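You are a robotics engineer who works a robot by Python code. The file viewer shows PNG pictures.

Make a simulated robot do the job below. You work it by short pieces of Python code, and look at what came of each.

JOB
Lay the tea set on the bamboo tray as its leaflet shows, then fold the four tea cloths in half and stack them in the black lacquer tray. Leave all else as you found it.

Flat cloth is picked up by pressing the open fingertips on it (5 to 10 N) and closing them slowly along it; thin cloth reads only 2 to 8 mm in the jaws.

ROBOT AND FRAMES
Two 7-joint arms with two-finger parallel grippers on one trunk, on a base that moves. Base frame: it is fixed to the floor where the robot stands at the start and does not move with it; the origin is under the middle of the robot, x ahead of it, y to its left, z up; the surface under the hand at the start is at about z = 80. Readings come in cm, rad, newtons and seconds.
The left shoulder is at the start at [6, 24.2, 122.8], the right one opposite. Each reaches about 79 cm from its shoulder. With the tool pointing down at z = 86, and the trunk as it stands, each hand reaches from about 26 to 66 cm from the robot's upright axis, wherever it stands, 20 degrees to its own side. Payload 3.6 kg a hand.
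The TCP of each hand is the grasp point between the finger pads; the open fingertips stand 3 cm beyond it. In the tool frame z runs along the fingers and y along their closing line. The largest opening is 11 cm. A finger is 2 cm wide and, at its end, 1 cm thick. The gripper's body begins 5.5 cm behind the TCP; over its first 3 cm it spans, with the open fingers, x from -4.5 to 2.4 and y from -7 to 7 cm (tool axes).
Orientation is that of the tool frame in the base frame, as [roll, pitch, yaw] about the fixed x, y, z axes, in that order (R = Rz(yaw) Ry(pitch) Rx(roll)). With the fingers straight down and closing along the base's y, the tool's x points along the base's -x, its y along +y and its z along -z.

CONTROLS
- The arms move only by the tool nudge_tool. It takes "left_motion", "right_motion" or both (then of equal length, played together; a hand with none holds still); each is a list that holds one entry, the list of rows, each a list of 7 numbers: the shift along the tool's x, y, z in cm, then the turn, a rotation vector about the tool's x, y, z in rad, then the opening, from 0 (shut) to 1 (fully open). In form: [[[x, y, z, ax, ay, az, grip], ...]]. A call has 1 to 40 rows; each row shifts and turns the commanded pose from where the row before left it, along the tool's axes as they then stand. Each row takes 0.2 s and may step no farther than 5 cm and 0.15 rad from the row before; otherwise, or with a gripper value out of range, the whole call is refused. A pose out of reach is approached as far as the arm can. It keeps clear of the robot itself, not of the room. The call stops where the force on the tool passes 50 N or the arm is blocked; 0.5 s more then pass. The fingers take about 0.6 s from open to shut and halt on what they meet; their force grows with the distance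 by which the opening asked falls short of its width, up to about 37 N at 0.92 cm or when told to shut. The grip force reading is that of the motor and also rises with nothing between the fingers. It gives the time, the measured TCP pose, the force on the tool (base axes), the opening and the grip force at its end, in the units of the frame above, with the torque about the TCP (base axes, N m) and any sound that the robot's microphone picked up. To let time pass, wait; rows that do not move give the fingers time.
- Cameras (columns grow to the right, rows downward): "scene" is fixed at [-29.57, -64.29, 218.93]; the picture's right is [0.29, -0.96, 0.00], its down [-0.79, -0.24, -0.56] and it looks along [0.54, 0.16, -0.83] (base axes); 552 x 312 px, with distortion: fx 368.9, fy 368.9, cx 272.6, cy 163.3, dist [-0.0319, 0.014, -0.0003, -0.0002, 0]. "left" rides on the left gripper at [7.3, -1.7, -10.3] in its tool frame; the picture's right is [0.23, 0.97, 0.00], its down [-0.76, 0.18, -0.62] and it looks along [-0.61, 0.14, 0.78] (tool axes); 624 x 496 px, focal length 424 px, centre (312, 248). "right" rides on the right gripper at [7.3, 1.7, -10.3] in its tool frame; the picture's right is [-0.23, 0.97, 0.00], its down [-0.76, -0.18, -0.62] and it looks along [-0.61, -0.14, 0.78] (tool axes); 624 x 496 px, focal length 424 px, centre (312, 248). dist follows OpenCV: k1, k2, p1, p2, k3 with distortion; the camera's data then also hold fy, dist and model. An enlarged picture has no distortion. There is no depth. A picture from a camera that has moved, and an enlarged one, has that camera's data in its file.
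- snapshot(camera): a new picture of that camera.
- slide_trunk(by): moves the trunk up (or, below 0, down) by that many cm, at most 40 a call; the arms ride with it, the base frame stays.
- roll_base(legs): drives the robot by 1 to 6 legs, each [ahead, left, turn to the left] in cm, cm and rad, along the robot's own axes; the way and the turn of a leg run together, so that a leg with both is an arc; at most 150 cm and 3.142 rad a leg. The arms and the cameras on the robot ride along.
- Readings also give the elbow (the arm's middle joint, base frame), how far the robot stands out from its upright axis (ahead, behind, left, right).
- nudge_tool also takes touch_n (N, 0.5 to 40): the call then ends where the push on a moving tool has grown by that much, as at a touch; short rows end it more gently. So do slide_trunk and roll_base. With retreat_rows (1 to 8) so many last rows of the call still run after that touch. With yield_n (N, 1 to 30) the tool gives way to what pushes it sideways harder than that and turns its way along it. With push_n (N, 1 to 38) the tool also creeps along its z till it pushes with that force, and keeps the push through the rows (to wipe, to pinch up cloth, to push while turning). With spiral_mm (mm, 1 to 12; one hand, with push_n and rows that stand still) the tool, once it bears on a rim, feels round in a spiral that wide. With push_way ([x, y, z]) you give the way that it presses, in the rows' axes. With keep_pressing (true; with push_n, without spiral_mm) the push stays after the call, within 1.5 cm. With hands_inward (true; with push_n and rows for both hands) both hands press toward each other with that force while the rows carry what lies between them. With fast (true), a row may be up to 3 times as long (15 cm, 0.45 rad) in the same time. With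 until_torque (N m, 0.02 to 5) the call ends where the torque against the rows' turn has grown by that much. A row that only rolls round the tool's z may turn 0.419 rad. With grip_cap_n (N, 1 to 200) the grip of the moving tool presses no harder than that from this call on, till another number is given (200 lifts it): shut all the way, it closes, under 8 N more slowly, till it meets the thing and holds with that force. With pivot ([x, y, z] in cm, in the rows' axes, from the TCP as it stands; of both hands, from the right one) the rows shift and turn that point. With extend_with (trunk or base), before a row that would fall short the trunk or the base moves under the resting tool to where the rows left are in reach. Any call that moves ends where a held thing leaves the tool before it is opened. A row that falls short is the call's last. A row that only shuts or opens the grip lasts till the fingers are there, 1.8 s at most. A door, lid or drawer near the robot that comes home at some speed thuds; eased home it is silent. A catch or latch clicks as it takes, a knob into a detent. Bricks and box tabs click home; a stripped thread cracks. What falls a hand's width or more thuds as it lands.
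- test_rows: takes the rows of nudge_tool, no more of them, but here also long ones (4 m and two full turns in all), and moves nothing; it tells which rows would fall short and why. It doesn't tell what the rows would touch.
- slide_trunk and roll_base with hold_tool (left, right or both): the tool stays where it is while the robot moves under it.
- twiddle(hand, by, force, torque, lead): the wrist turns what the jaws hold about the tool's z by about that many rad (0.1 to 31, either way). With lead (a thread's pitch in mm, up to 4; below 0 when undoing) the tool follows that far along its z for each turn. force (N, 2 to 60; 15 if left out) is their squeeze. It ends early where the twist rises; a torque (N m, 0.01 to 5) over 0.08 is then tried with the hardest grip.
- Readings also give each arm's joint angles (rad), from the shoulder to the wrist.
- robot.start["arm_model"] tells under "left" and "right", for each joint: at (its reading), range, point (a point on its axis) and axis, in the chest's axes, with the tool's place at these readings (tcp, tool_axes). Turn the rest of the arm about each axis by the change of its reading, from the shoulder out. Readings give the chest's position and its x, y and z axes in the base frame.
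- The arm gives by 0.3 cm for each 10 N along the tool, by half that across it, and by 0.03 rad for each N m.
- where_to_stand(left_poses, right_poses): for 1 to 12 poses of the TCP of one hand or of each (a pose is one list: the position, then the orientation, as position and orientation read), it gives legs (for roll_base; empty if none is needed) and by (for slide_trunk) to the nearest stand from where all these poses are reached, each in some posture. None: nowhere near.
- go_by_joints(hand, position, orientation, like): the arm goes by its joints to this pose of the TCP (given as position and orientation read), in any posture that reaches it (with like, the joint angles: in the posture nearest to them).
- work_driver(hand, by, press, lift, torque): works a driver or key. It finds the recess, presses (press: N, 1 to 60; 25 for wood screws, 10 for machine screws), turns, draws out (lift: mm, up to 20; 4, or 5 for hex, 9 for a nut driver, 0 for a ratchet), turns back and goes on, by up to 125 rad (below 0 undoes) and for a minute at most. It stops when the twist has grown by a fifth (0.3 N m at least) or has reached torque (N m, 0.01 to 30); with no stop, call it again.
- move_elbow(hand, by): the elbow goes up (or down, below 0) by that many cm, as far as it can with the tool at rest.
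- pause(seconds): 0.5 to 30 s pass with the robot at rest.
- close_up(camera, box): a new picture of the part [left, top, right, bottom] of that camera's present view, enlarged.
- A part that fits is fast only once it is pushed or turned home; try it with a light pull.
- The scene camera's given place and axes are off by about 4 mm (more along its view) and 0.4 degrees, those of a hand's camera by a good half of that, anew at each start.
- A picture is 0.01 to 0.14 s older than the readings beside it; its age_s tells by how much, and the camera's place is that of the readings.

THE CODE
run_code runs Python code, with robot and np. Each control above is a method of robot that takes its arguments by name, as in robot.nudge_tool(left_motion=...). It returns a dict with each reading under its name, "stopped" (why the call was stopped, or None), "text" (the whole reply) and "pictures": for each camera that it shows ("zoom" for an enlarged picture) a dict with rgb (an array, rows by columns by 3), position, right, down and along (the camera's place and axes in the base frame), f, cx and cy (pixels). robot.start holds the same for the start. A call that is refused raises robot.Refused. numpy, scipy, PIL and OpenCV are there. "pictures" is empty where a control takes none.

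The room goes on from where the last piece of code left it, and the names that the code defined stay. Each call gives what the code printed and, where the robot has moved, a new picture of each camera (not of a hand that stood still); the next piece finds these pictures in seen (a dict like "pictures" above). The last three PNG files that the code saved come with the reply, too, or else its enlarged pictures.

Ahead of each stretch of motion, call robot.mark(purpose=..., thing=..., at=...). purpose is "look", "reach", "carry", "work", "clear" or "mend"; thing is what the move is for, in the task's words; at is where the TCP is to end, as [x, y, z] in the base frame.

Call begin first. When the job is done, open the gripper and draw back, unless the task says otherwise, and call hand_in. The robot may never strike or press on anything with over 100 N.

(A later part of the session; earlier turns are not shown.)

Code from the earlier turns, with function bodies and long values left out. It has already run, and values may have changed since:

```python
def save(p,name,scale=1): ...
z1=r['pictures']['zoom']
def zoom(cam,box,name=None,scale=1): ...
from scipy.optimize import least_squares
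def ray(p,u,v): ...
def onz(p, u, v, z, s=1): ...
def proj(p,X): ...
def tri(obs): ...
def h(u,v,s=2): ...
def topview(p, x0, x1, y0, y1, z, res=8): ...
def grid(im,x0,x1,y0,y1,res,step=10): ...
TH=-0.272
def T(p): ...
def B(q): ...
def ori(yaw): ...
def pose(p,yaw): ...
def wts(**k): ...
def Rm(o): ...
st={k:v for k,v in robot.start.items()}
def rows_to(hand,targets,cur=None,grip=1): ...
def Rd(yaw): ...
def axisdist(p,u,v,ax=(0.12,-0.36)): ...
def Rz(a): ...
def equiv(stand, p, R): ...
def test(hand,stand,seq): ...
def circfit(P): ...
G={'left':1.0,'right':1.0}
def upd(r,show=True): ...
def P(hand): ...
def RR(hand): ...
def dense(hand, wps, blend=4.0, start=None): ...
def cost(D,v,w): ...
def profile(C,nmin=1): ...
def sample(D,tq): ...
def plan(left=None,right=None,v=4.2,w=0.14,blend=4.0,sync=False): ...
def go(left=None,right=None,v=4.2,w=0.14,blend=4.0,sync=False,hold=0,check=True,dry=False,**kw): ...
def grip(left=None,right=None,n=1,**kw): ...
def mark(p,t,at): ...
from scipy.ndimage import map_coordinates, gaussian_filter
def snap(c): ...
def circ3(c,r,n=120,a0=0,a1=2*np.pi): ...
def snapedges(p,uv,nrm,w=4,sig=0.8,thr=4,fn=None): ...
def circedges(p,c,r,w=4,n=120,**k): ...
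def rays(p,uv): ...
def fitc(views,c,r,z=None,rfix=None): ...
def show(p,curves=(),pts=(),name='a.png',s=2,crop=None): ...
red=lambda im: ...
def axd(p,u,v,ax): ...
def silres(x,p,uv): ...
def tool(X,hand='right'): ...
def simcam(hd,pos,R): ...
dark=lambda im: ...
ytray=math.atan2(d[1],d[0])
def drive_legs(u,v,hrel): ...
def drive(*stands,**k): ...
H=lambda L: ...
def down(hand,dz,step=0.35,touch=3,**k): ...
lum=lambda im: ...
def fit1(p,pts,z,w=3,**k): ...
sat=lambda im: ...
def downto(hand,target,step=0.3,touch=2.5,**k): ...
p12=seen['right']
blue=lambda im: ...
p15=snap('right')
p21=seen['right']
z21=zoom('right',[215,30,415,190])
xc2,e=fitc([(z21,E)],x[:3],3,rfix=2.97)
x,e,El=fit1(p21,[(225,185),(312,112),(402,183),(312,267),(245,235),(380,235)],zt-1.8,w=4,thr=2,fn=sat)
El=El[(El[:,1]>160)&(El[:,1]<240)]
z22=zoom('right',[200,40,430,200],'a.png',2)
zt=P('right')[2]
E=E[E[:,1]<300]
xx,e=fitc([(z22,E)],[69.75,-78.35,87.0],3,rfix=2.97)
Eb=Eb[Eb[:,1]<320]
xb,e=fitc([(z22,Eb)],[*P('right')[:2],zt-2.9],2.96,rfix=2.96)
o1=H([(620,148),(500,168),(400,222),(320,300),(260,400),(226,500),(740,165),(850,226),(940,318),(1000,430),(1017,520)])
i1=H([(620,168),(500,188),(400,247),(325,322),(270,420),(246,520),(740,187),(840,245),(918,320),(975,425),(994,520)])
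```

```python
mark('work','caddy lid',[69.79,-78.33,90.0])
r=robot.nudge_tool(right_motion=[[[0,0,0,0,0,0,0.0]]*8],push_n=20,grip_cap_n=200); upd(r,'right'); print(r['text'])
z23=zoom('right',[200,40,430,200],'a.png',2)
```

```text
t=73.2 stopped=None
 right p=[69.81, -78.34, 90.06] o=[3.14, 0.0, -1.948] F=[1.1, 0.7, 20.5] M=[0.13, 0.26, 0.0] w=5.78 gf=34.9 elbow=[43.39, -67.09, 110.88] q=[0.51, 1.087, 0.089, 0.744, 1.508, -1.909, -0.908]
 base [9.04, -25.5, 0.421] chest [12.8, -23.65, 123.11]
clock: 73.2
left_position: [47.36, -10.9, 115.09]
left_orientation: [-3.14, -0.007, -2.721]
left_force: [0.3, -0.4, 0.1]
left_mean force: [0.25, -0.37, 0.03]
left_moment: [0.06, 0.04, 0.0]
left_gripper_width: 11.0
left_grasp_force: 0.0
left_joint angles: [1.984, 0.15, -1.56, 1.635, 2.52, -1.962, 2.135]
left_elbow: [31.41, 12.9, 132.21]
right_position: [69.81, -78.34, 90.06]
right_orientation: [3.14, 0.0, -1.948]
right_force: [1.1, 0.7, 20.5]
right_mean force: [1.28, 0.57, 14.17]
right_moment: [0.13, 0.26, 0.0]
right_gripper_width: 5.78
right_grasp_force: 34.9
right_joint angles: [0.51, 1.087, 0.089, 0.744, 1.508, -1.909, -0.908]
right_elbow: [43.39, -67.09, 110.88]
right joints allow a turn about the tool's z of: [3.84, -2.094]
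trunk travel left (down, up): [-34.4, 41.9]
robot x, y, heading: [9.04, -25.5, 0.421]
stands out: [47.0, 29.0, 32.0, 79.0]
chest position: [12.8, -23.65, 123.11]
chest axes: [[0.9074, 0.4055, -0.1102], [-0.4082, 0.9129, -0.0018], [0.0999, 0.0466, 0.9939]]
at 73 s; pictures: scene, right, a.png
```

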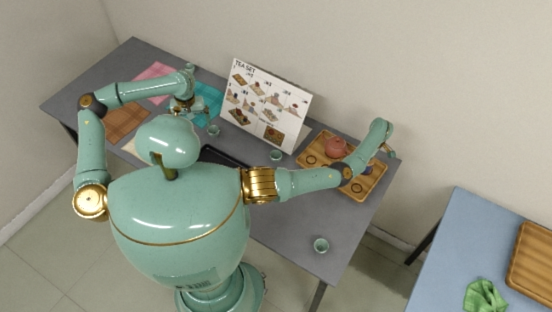

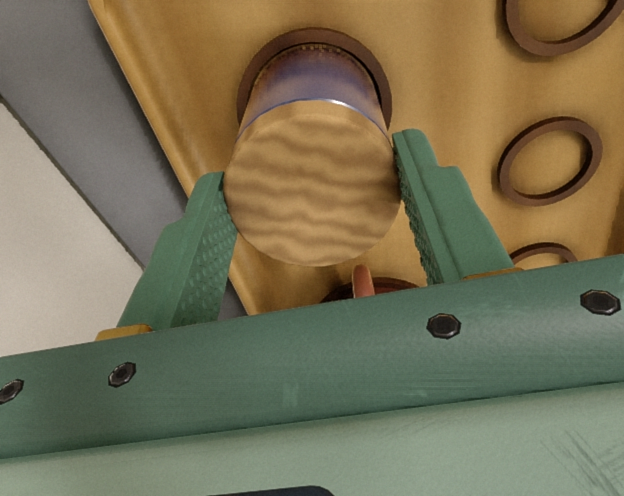

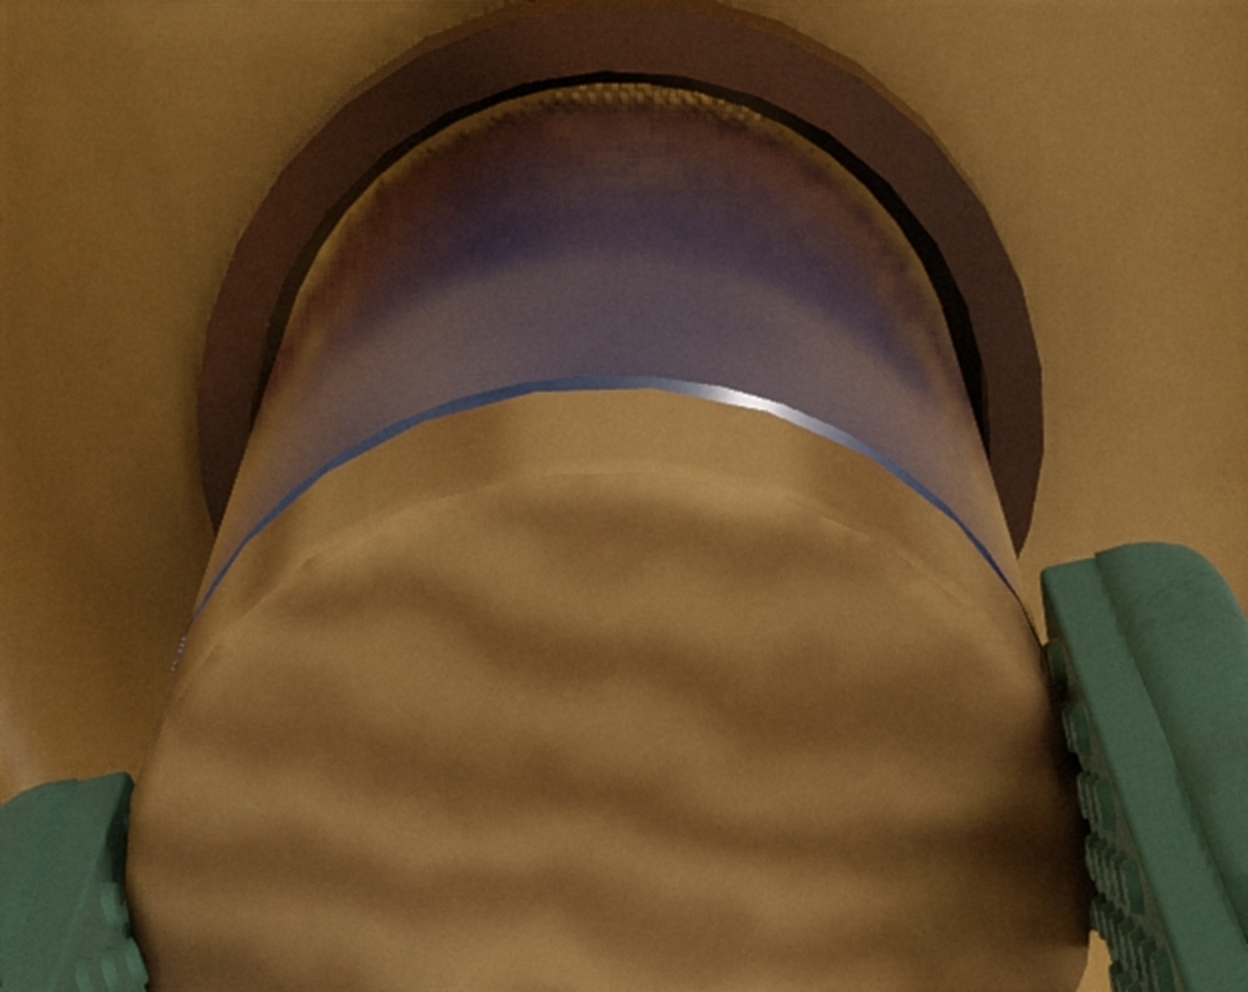

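```python
r=robot.snapshot(camera='right'); print({k:v for k,v in r.items() if k.startswith('right')}, r['text'][:200])
r=robot.nudge_tool(right_motion=[[[0,0,-0.3,0,0,0,0.0],[0,0,-0.3,0,0,0,0.0],[0,0,0,0,0,0,0.0],[0,0,0,0,0,0,0.0]]]); upd(r,'right'); print(r.get('right_mean force'))
z24=zoom('right',[200,40,430,200],'a.png',2)
```

```text
{} taken
t=74.0 stopped=None
 right p=[69.8, -78.34, 90.05] o=[3.138, 0.0, -1.948] F=[1.6, 0.3, 6.6] M=[0.03, 0.09, -0.01] w=5.78 gf=34.7 elbow=[43.22, -67.19, 110.8] q=[0.492, 1.091, 0.098, 0.761, 1.518, -1.916, -0.894]
 base [9.04, -25.5, 0.421] chest [12.93, -23.77, 123.08]
[1.61, 0.49, 7.85]
at 74 s; pictures: scene, a.png
```

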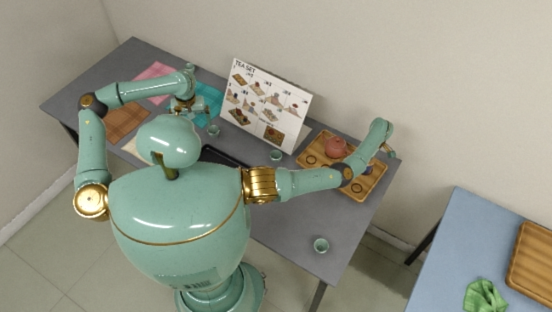

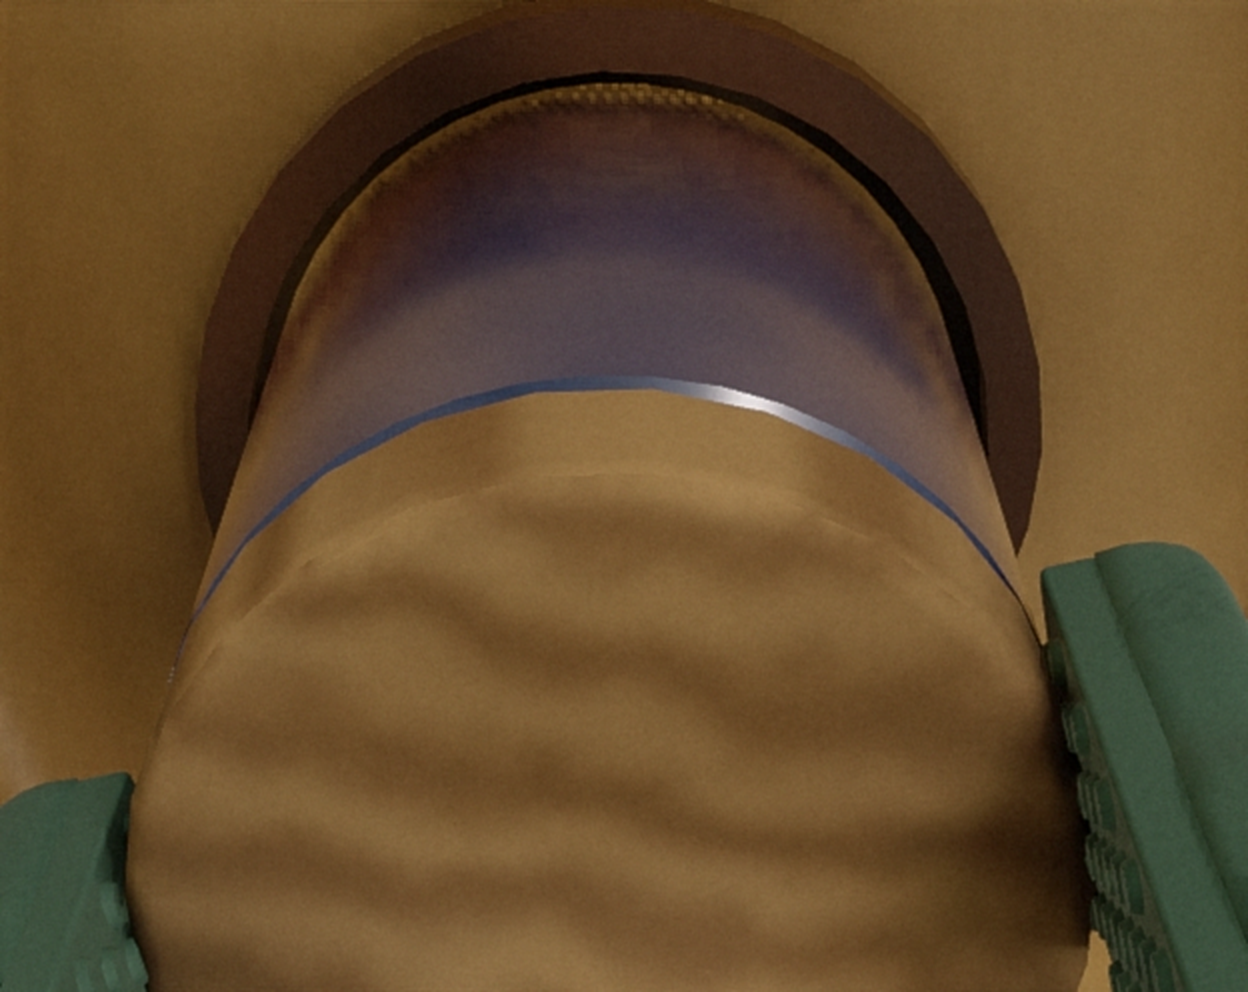

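```python
r=robot.nudge_tool(right_motion=[[[0,0,-0.3,0,0,0,0.0],[0,0,-0.27,0,0,0,0.0],[0,0,0,0,0,0,0.0],[0,0,0,0,0,0,0.0]]]); upd(r,'right'); print(r.get('right_mean force'))
z25=zoom('right',[200,40,430,200],'a.png',2)
```

```text
t=74.9 stopped=None
 right p=[69.74, -78.36, 90.15] o=[3.138, -0.002, -1.948] F=[0.6, 0.1, -1.2] M=[-0.02, 0.1, 0.01] w=5.78 gf=35.1 elbow=[43.01, -67.39, 110.8] q=[0.476, 1.094, 0.106, 0.778, 1.527, -1.925, -0.881]
 base [9.04, -25.5, 0.421] chest [12.99, -23.85, 123.08]
[0.29, 0.19, -1.23]
at 75 s; pictures: scene, a.png
```

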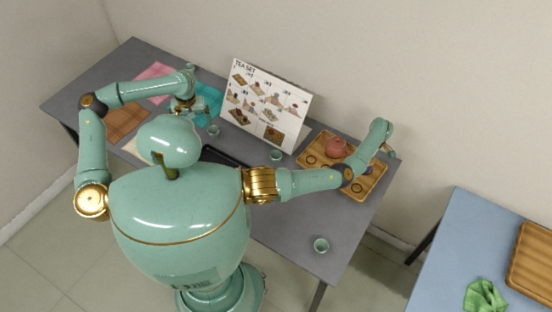

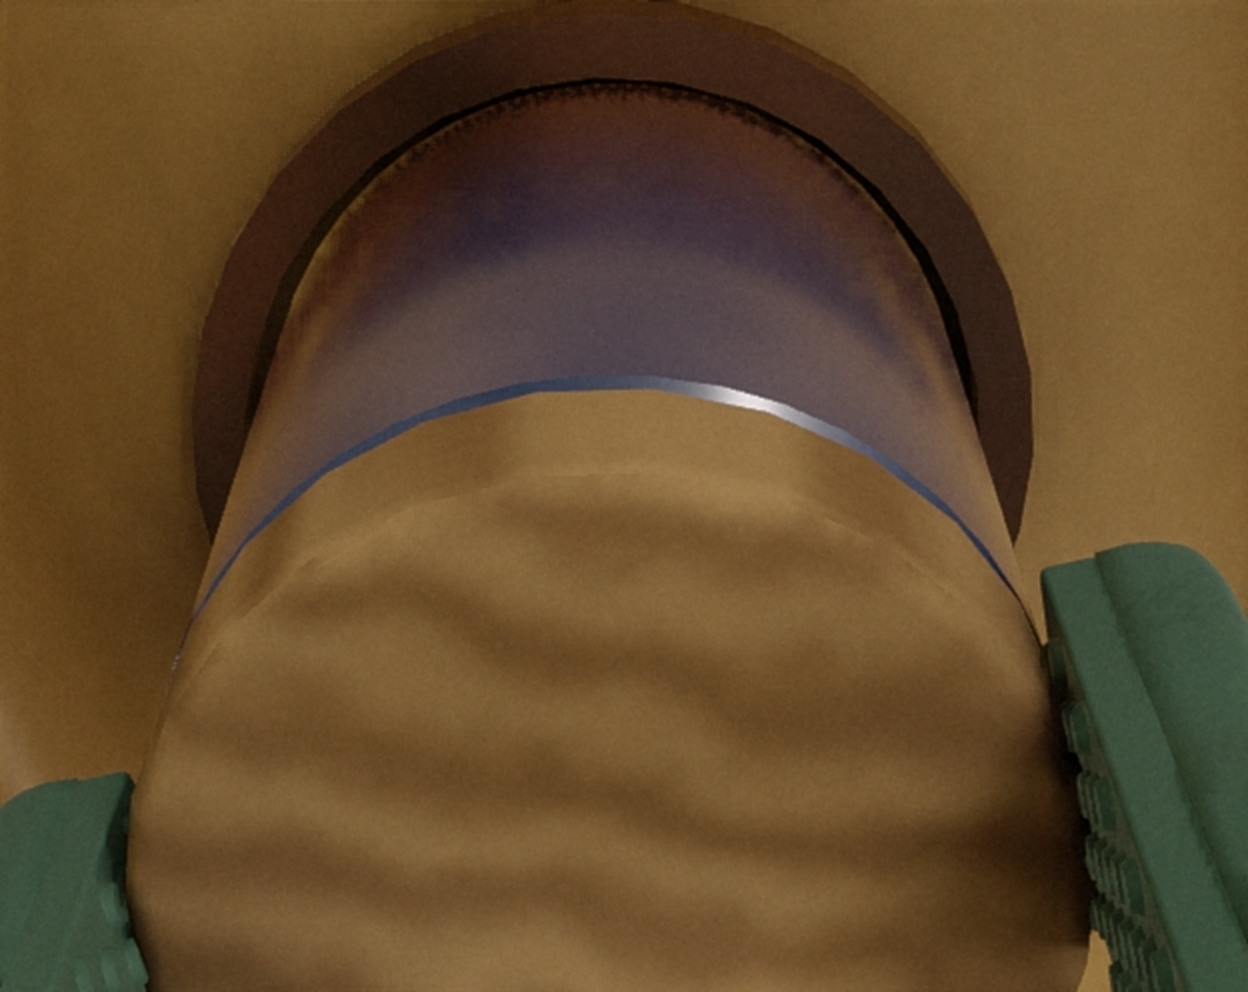

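```python
mark('clear','caddy lid',[69.75,-78.35,95])
r=robot.nudge_tool(right_motion=[[[0,0,0.22,0,0,0,0.0],[0,0,0,0,0,0,0.0],[0,0,0,0,0,0,0.68]]]); upd(r,'right'); G['right']=0.68
mark('reach','cup',[28.0,-67.6,92])
p=P('right')
go(right=[(p+[0,0,6],None,0.68),([36,-69.5,95],None,0.72),([28.0,-67.6,92],None,0.72)],blend=3)
```

```text
t=75.8 stopped=None
 right p=[69.78, -78.35, 90.02] o=[3.138, -0.002, -1.948] F=[0.2, 0.0, -0.3] M=[0.0, 0.03, 0.02] w=7.49 gf=0.0 elbow=[43.11, -67.29, 110.81] q=[0.482, 1.093, 0.103, 0.771, 1.524, -1.92, -0.887]
 base [9.04, -25.5, 0.421] chest [12.99, -23.84, 123.08]
t=79.2 stopped=None
 right p=[27.91, -67.43, 91.88] o=[-3.141, -0.004, -1.95] F=[0.5, 0.3, 0.0] M=[-0.01, 0.07, 0.01] w=7.77 gf=0.1 elbow=[2.71, -55.5, 103.01] q=[-0.799, -0.072, 1.325, 2.466, 1.876, -2.456, -0.595]
 base [9.04, -25.5, 0.421] chest [12.97, -23.81, 123.01]
at 79 s; pictures: scene, right
```

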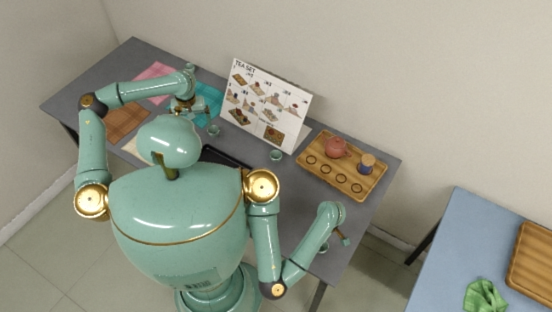

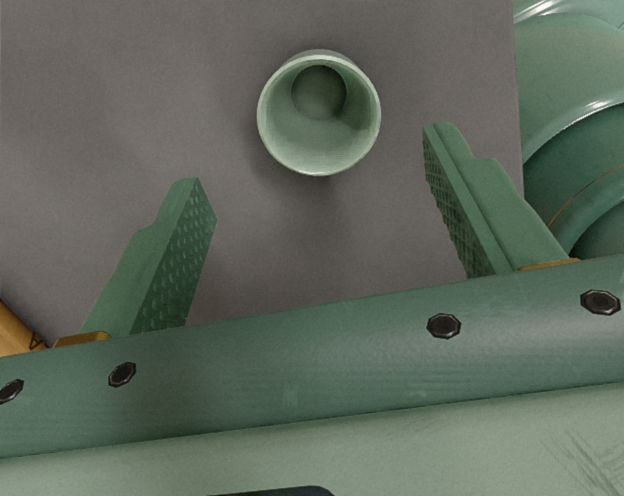

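```python
p26=seen['right']
z26=zoom('right',[235,35,405,190])
lumn=lambda im:-im.mean(2)
x,e,E=fit1(p26,[(257,117),(275,70),(319,53),(365,72),(381,115),(362,160),(318,176),(275,160)],84,thr=3,fn=lumn)
E=circedges(z26,x[:3],x[3],6,n=200,thr=1.5,fn=lumn); E26=E[E[:,1]>130]
x15,e,E15=fit1(p15,[(496,5),(485,45),(488,90),(505,115),(535,130),(575,132),(615,122)],84,thr=3,fn=lumn); E15=E15[E15[:,1]>95]
x12,e,E12=fit1(p12,[(409,5),(415,30),(432,47),(460,53),(490,45),(512,27),(526,3)],84,thr=3,fn=lumn); E12=E12[E12[:,1]>15]
for z in (83,83.5,84,84.5): print(fitc([(z26,E26)],x[:3],2.8,z=z)[0],fitc([(p15,E15)],x[:3],2.8,z=z)[0],fitc([(p12,E12)],x[:3],2.8,z=z)[0])
xx,e=fitc([(z26,E26),(p15,E15),(p12,E12)],x[:3],2.8); print(xx,e)
xq,e=fitc([(z26,E26)],x[:3],2.8,z=84)
show(z26,[circ3(xq[:3],xq[3]),circ3([xq[0],xq[1],80.5],1.5)],[],'a.png')
zq=zoom('scene',[262,143,290,167]); 
E=circedges(zq,[63.71,-37.53,84],2.75,12,n=100,thr=1,fn=lumn); E=E[E[:,1]<130]; xa,e=fitc([(zq,E)],[63.71,-37.53,84],2.75,z=84); print(xa)
show(zq,[circ3(xa[:3],xa[3]),circ3([xa[0],xa[1],80],1.7)],[],'b.png')
zs26=zoom('scene',[296,126,390,204],'c.png',2)
```

```text
[ 27.72 -67.17  83.     2.87] [ 27.46 -67.06  83.     2.89] [ 27.3  -67.57  83.     2.95]
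[ 27.62 -67.34  83.5    2.8 ] [ 27.65 -67.31  83.5    2.77] [ 27.4  -67.71  83.5    2.88]
[ 27.51 -67.51  84.     2.72] [ 27.85 -67.57  84.     2.66] [ 27.49 -67.85  84.     2.82]
[ 27.4  -67.68  84.5    2.65] [ 28.04 -67.83  84.5    2.54] [ 27.59 -67.99  84.5    2.75]
[ 27.56 -67.42  83.74   2.76] 0.006173988150108833
[ 63.48 -37.63  84.     2.84]
at 79 s; pictures: a.png, b.png, c.png
```

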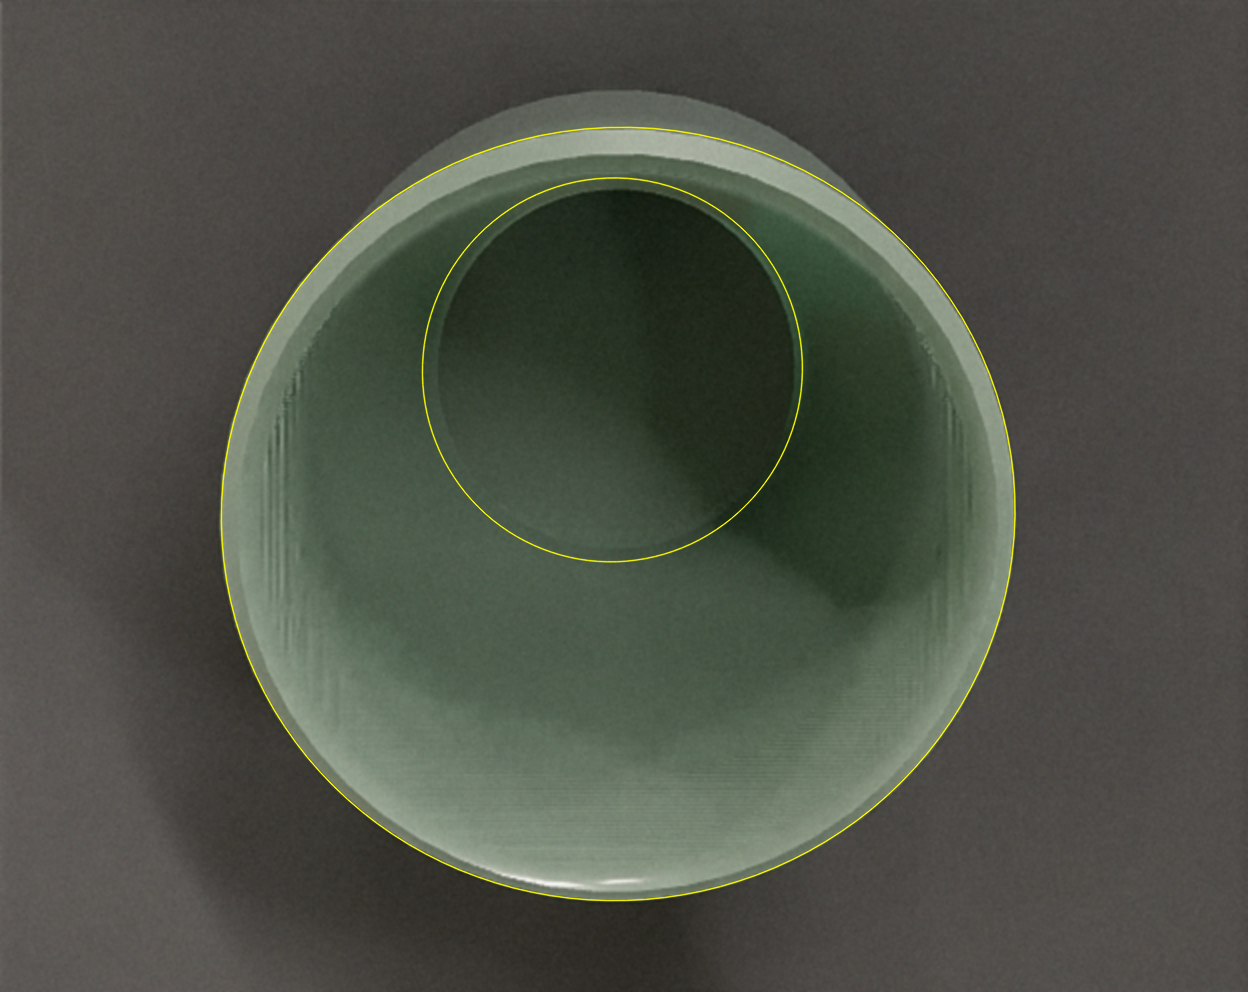

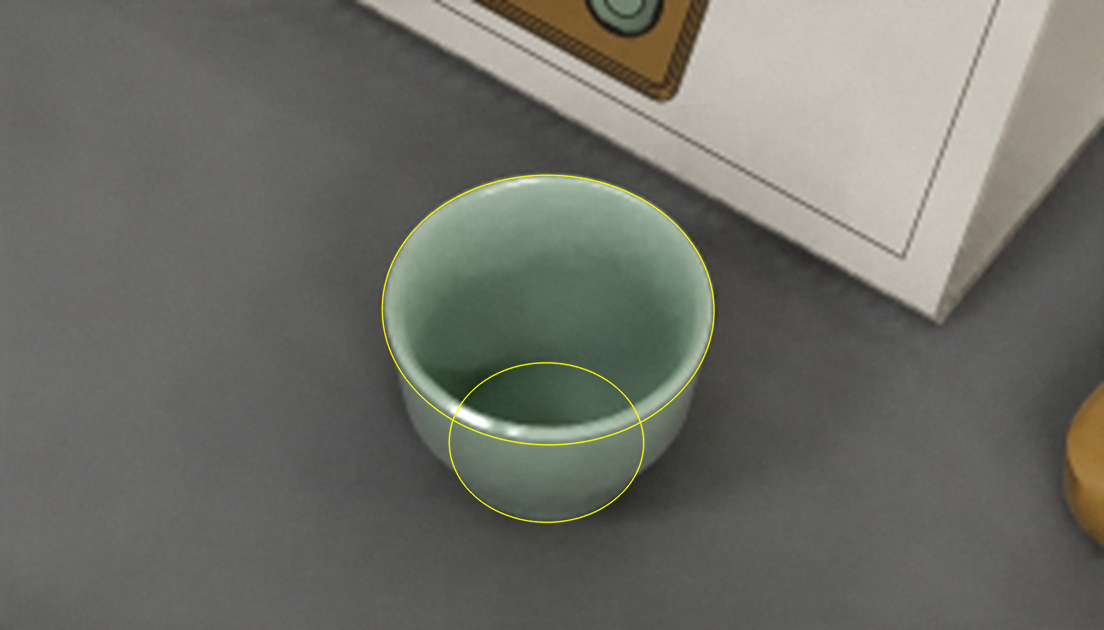

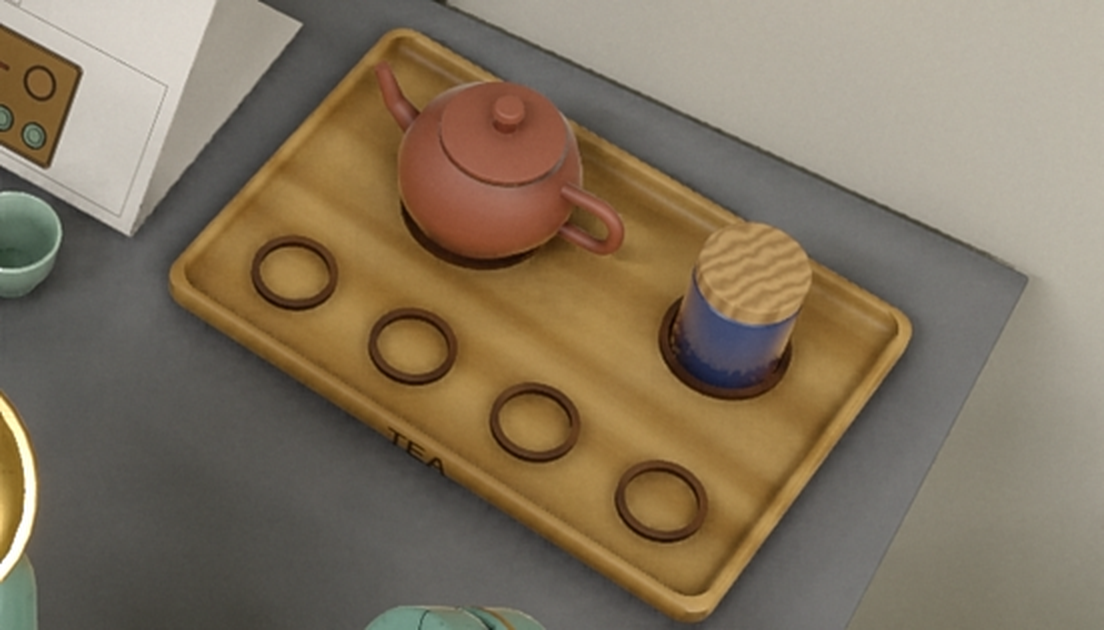

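```python
mark('reach','cup',[27.66,-67.2,84.6])
go(right=[([27.66,-67.2,88],Rd(ytray),0.66),([27.66,-67.2,84.6],None,0.64)],v=2.6,blend=1.5)
grip(right=0.0,grip_cap_n=18)
def cupfit(hand,c,w=8,rfix=2.8):
    p=snap(hand); 
    E=circedges(p,c,2.8,w,n=160,thr=4,fn=lumn); x,e=fitc([(p,E)],c,2.8,rfix=rfix)
    E=circedges(p,x[:3],2.8,3,n=160,thr=3,fn=lumn); x,e=fitc([(p,E)],x[:3],2.8,rfix=rfix)
    print('cup',x,round(e,3),len(E),'tool',tool(x[:3],hand)); return x,p,E
x,p27,E=cupfit('right',[27.6,-67.3,83.6]); show(p27,[circ3(x[:3],x[3])],[E],'a.png',3,crop=(150,50,500,340))
```

```text
t=80.8 stopped=None
 right p=[27.66, -67.22, 84.58] o=[3.137, 0.0, -1.947] F=[0.2, 0.0, 0.2] M=[0.0, 0.04, 0.01] w=6.97 gf=0.1 elbow=[3.7, -51.5, 100.5] q=[-0.693, -0.175, 1.196, 2.314, 1.466, -2.199, -0.935]
 base [9.04, -25.5, 0.421] chest [12.95, -23.83, 123.13]
t=82.3 stopped=None
 right p=[27.68, -67.22, 84.55] o=[3.14, 0.004, -1.948] F=[0.6, 0.9, 0.9] M=[-0.04, 0.06, 0.01] w=5.42 gf=15.1 elbow=[3.62, -51.38, 100.5] q=[-0.693, -0.176, 1.197, 2.311, 1.466, -2.192, -0.942]
 base [9.04, -25.5, 0.421] chest [12.96, -23.82, 123.13]
cup [ 27.67 -67.2   83.44   2.8 ] 0.017 140 tool [-0.01  0.01  1.11]
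at 82 s; pictures: scene, right, a.png
```

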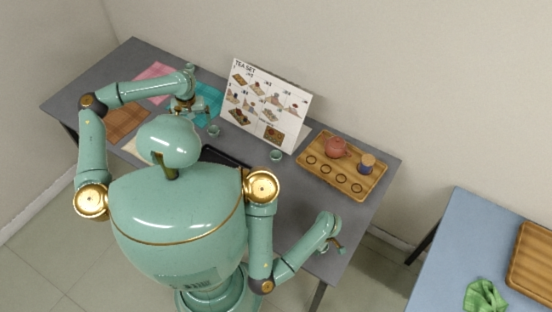

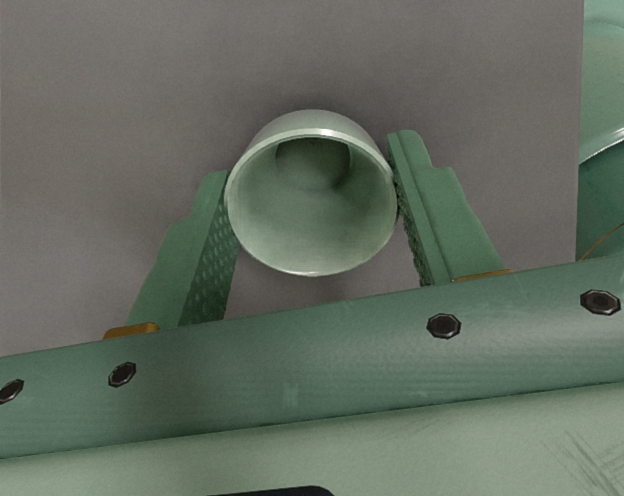

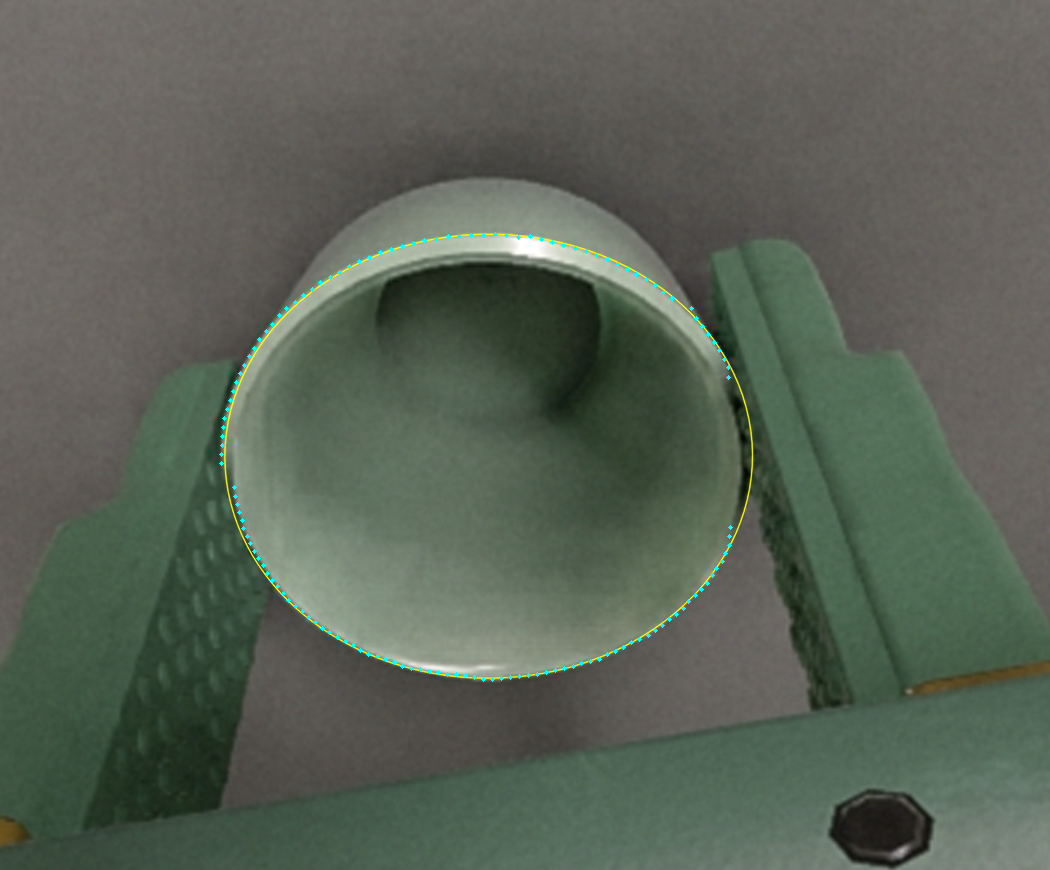

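```python
mark('carry','cup',[58.5,-77.0,85.5])
p=P('right')
r=go(right=[(p+[0,0,6.5],),([50,-74.4,92.5],),([58.5,-77.0,91],)],blend=3.2,v=3.4)
def ringfit(hand,c,z=81.15,w=8):
    p=snap(hand)
    g=lambda im: -(im[...,0]+im[...,1])/2
    def keep(E):
        if len(E)==0: return E
        rgb=p['rgb'].astype(float); ok=[]
        for q in E:
            v=rgb[int(round(q[1])),int(round(q[0]))]; ok.append(v[0]>v[1]*1.12 and v[0]>v[2]*1.4)
        return E[np.array(ok)]
    E=keep(circedges(p,[*c[:2],z],1.97,w,n=160,thr=4,fn=g)); x,e=fitc([(p,E)],[*c[:2],z],1.97,z=z,rfix=1.97)
    E=keep(circedges(p,x[:3],1.97,3,n=160,thr=4,fn=g)); x,e=fitc([(p,E)],x[:3],1.97,z=z)
    Eo=keep(circedges(p,x[:3],2.47,3,n=160,thr=4,fn=lambda im:-g(im))); xo,eo=fitc([(p,Eo)],x[:3],2.47,z=z)
    print('ring inner',x,round(e,3),len(E),'outer',xo,round(eo,3),len(Eo)); return x,xo,p,E,Eo
x,xo,p28,E,Eo=ringfit('right',[58.5,-77.0])
xc_,_,Ec=cupfit('right',P('right')-[0,0,1.1],w=4)
show(p28,[circ3(x[:3],x[3]),circ3(xo[:3],xo[3]),circ3(xc_[:3],2.8)],[E,Eo],'a.png',4,crop=(190,20,440,290))
```

```text
t=85.5 stopped=None
 right p=[58.56, -77.07, 91.0] o=[3.142, 0.002, -1.948] F=[-0.2, -0.2, -0.2] M=[0.03, -0.01, 0.0] w=5.42 gf=15.7 elbow=[30.19, -71.61, 107.3] q=[-0.361, 0.946, 0.799, 1.475, 1.733, -2.133, -0.562]
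 base [9.04, -25.5, 0.421] chest [12.97, -23.85, 123.15]
ring inner [ 58.69 -77.12  81.15   2.03] 0.035 54 outer [ 58.6  -77.17  81.15   2.35] 0.022 33
cup [ 58.55 -77.04  89.84   2.8 ] 0.018 146 tool [-0.02  0.02  1.16]
at 86 s; pictures: scene, right, a.png
```

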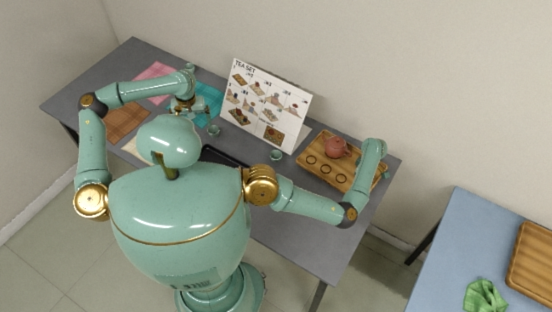

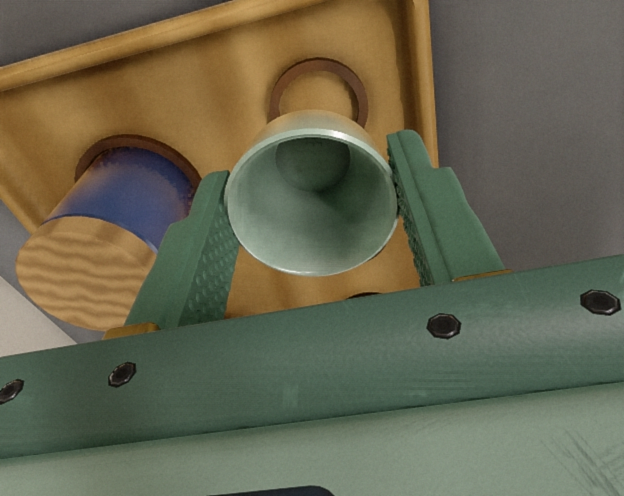

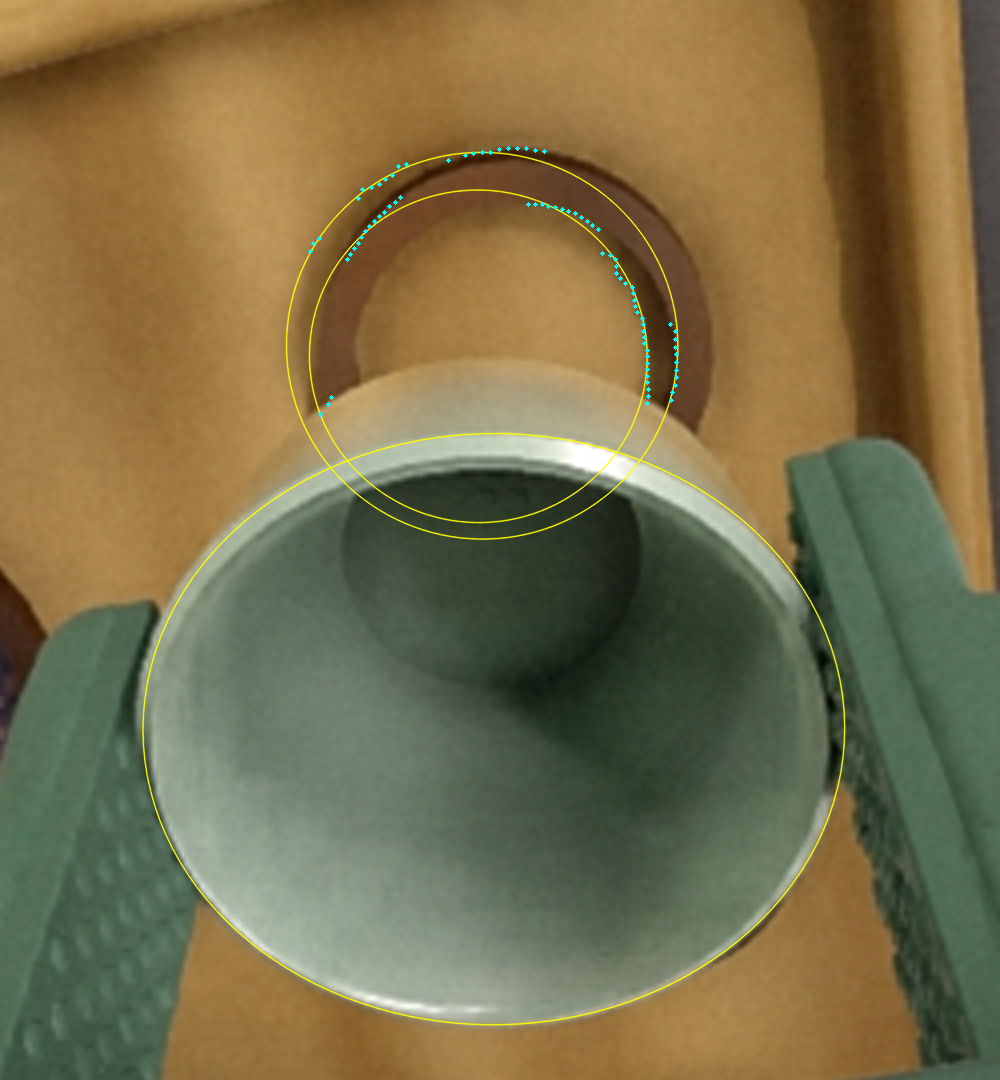

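```python
def C4(L,s=4,o=(190,20)): return np.array([((u+.5)/s-.5+o[0],(v+.5)/s-.5+o[1]) for u,v in L])
ii=C4([(358,380),(356,340),(372,285),(410,238),(470,206),(530,201),(590,215),(640,255),(668,310),(677,350),(672,410)])
oo=C4([(320,400),(320,335),(345,265),(390,208),(450,170),(520,158),(590,170),(650,205),(695,265),(711,330),(707,405)])
for z in (80.9,81.15,81.4): print(fitc([(p28,ii)],(58.3,-77,z),2,z=z),fitc([(p28,oo)],(58.3,-77,z),2.4,z=z))
def ringfit(hand,c,z=81.15,p=None,ri=1.97,ro=2.40):
    if p is None: p=zoom(hand,[235,20,395,170])
    im=gaussian_filter(p['rgb'].astype(float),(1,1,0))+1
    f=np.log(im[...,2]/im[...,1]) # ring top: less yellow than tray and its shadows
    tray=(im[...,0]>im[...,1]*1.15)
    a=np.linspace(0,2*np.pi,90,endpoint=False); cs=np.stack([np.cos(a),np.sin(a),0*a],1)
    def samp(c,r):
        uv=proj(p,np.array([c[0],c[1],z])+r*cs); 
        return map_coordinates(f,[uv[:,1],uv[:,0]],order=1,mode='nearest'),map_coordinates(tray.astype(float),[uv[:,1],uv[:,0]],order=0,cval=0)
    def score(c):
        s=0
        for r1,r2 in((ri+.07,ri-.07),(ro-.07,ro+.07)):
            v1,m1=samp(c,r1);v2,m2=samp(c,r2); s+=np.sum(np.clip(v1-v2,-.1,.25)*m1*m2)
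        return s
    best=np.array(c[:2],float)
    for stp,n in((0.08,11),(0.02,5)):
        g=[best+stp*np.array([i,j]) for i in range(-n,n+1) for j in range(-n,n+1)]; best=g[int(np.argmax([score(q) for q in g]))]
    print('ring',best,round(score(best),1)); x=np.r_[best,z]
    show(p,[circ3(x,ri),circ3(x,ro)],[],'a.png',1.5); return x
xr=ringfit('right',[58.5,-77])
```

```text
(array([ 58.37, -76.77,  80.9 ,   1.96]), np.float64(0.009541244667468307)) (array([ 58.35, -76.77,  80.9 ,   2.41]), np.float64(0.009177281137111137))
(array([ 58.31, -76.85,  81.15,   1.94]), np.float64(0.009489624521689333)) (array([ 58.3 , -76.85,  81.15,   2.38]), np.float64(0.009147340120435388))
(array([ 58.26, -76.93,  81.4 ,   1.92]), np.float64(0.009438325291608596)) (array([ 58.25, -76.93,  81.4 ,   2.35]), np.float64(0.009116926913811607))
ring [ 58.36 -76.78] 20.0
at 86 s; pictures: a.png
```

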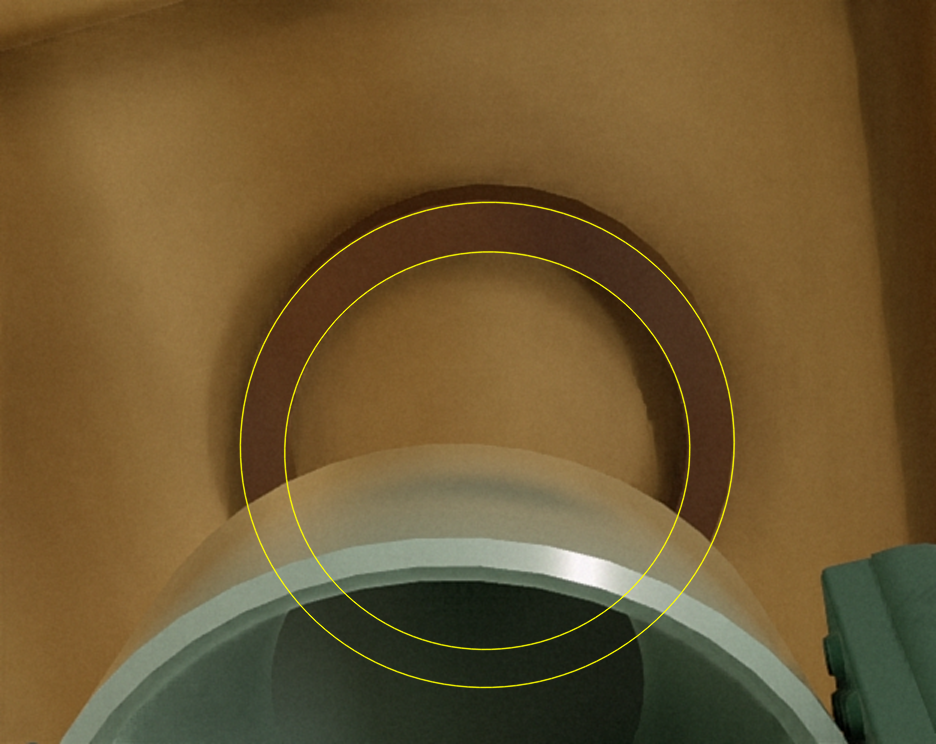

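```python
def setcup(hand,xy,zseat,R):
    go(**{hand:[([*xy,zseat+3.2],R),([*xy,zseat+1.1],)]},v=2.4,blend=1.0)
    return downto(hand,[*xy,zseat-0.7],0.3,2.5)
setcup('right',[58.40,-76.70],85.45,Rd(ytray))
zz=zoom('right',[200,50,430,290],'a.png',1.5)
```

```text
t=86.5 stopped=None
 right p=[58.36, -76.64, 86.52] o=[3.14, 0.0, -1.947] F=[0.1, 0.1, -0.4] M=[-0.02, 0.03, 0.0] w=5.42 gf=15.5 elbow=[30.11, -70.18, 104.89] q=[-0.288, 0.874, 0.723, 1.419, 1.592, -2.035, -0.661]
 base [9.04, -25.5, 0.421] chest [12.97, -23.83, 123.05]
t=88.2 stopped=stopped in row 6 (right hand): the force on the tool changed by as much as was asked; the commanded pose now lies on the row's line, as far along as the tool got
 right p=[58.44, -76.73, 85.31] o=[3.14, 0.002, -1.947] F=[0.7, 0.8, -0.1] M=[-0.03, 0.01, 0.0] w=5.42 gf=15.1 elbow=[30.29, -69.8, 104.48] q=[-0.267, 0.862, 0.7, 1.388, 1.557, -1.997, -0.7]
 base [9.04, -25.5, 0.421] chest [12.99, -23.82, 123.04]
at 88 s; pictures: scene, right, a.png
```

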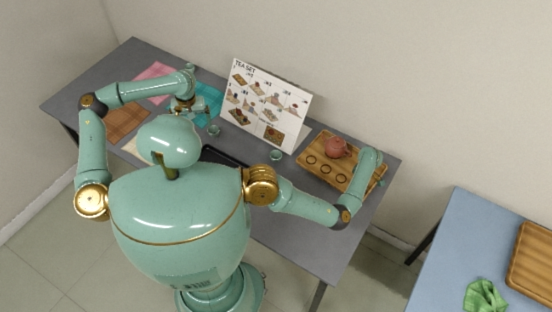

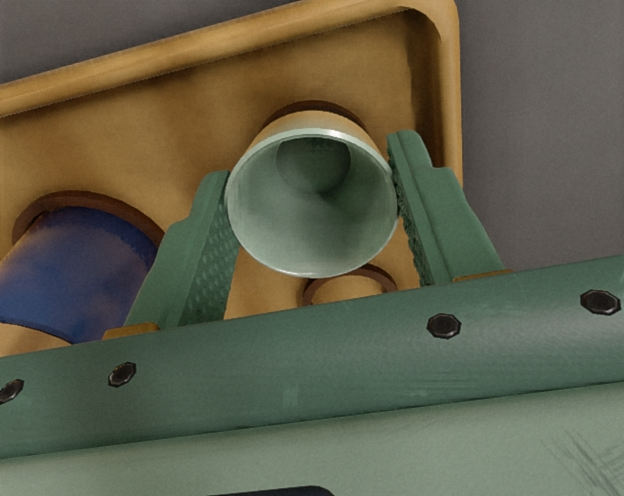

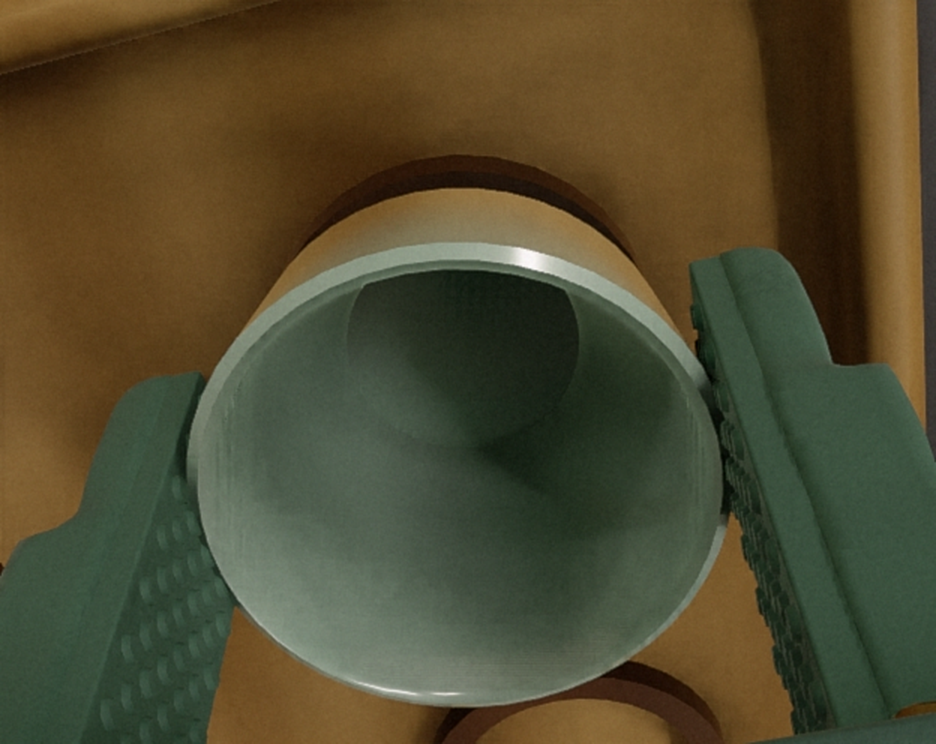

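```python
OFF=np.array([-0.05,-1.35,0])
bl=onz(z1,142,188,80)+OFF; br=onz(z1,344,300,80)+OFF; bk=onz(z1,405,225,80)+OFF
print(T(bl),T(br),T(bk))
for uv in((406,129),(182,22)):
    for z in (102,104,106,108,110): print(uv,z,T(onz(z1,*uv,z)+OFF))
p=P('right')
for yw in (TH,TH+0.3):
    go(right=[(p+[0,0,8],None,0.64),([61.5,-45,94],Rd(yw+0.2),0.68),([63.6,-39.0,92],Rd(yw),0.68),([63.6,-39.0,84.6],None,0.64),([63.6,-39.0,91],None,0.64),([61.4,-69.5,92],Rd(ytray)),([61.4,-69.5,85.3],Rd(ytray))],blend=3,dry=True)
print(T(P('left')),T(st['left_elbow']))
```

```text
[79.41 17.39 80.  ] [ 77.66 -24.93  80.  ] [ 96.8  -25.65  80.  ]
(406, 129) 102 [ 96.62 -23.7  102.  ]
(406, 129) 104 [ 94.78 -24.51 104.  ]
(406, 129) 106 [ 92.94 -25.32 106.  ]
(406, 129) 108 [ 91.1  -26.13 108.  ]
(406, 129) 110 [ 89.26 -26.95 110.  ]
(182, 22) 102 [ 98.27  20.02 102.  ]
(182, 22) 104 [ 96.41  18.46 104.  ]
(182, 22) 106 [ 94.54  16.9  106.  ]
(182, 22) 108 [ 92.67  15.34 108.  ]
(182, 22) 110 [ 90.8   13.78 110.  ]
29 every row is in reach
25 every row is in reach
[ 48.74   2.11 115.09] [ 26.78  20.85 132.2 ]
at 88 s; pictures: scene
```

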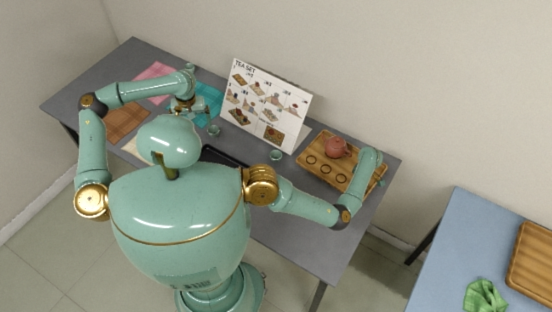

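```python
mark('clear','cup',[58.4,-76.7,92])
grip(right=0.64)
mark('reach','cup',[63.4,-39.0,91])
p=P('right')
go(right=[(p+[0,0,7.5],None,0.64),([60.5,-48,93.5],Rd(ytray),0.66),([63.4,-39.0,91],None,0.66)],blend=3)
x,pp,E=cupfit('right',[63.6,-39.0,83.6],w=14); show(pp,[circ3(x[:3],x[3])],[E],'a.png',3,crop=(150,0,500,290))
```

```text
t=89.0 stopped=None
 right p=[58.37, -76.79, 85.27] o=[3.14, 0.003, -1.946] F=[0.5, 0.4, -0.1] M=[-0.05, 0.08, 0.0] w=6.99 gf=0.2 elbow=[30.2, -69.8, 104.51] q=[-0.269, 0.86, 0.702, 1.388, 1.557, -1.997, -0.702]
 base [9.04, -25.5, 0.421] chest [12.98, -23.83, 123.04]
t=92.0 stopped=None
 right p=[63.46, -38.9, 90.9] o=[-3.142, -0.002, -1.944] F=[0.2, 0.4, 0.1] M=[-0.05, 0.05, 0.01] w=7.3 gf=0.1 elbow=[45.1, -60.79, 105.19] q=[0.6, 0.86, -0.515, 1.824, 1.796, -2.253, 0.571]
 base [9.04, -25.49, 0.421] chest [12.97, -23.85, 123.11]
cup [ 63.62 -38.76  83.61   2.8 ] 0.005 160 tool [-0.21 -0.1   7.29]
at 92 s; pictures: scene, right, a.png
```

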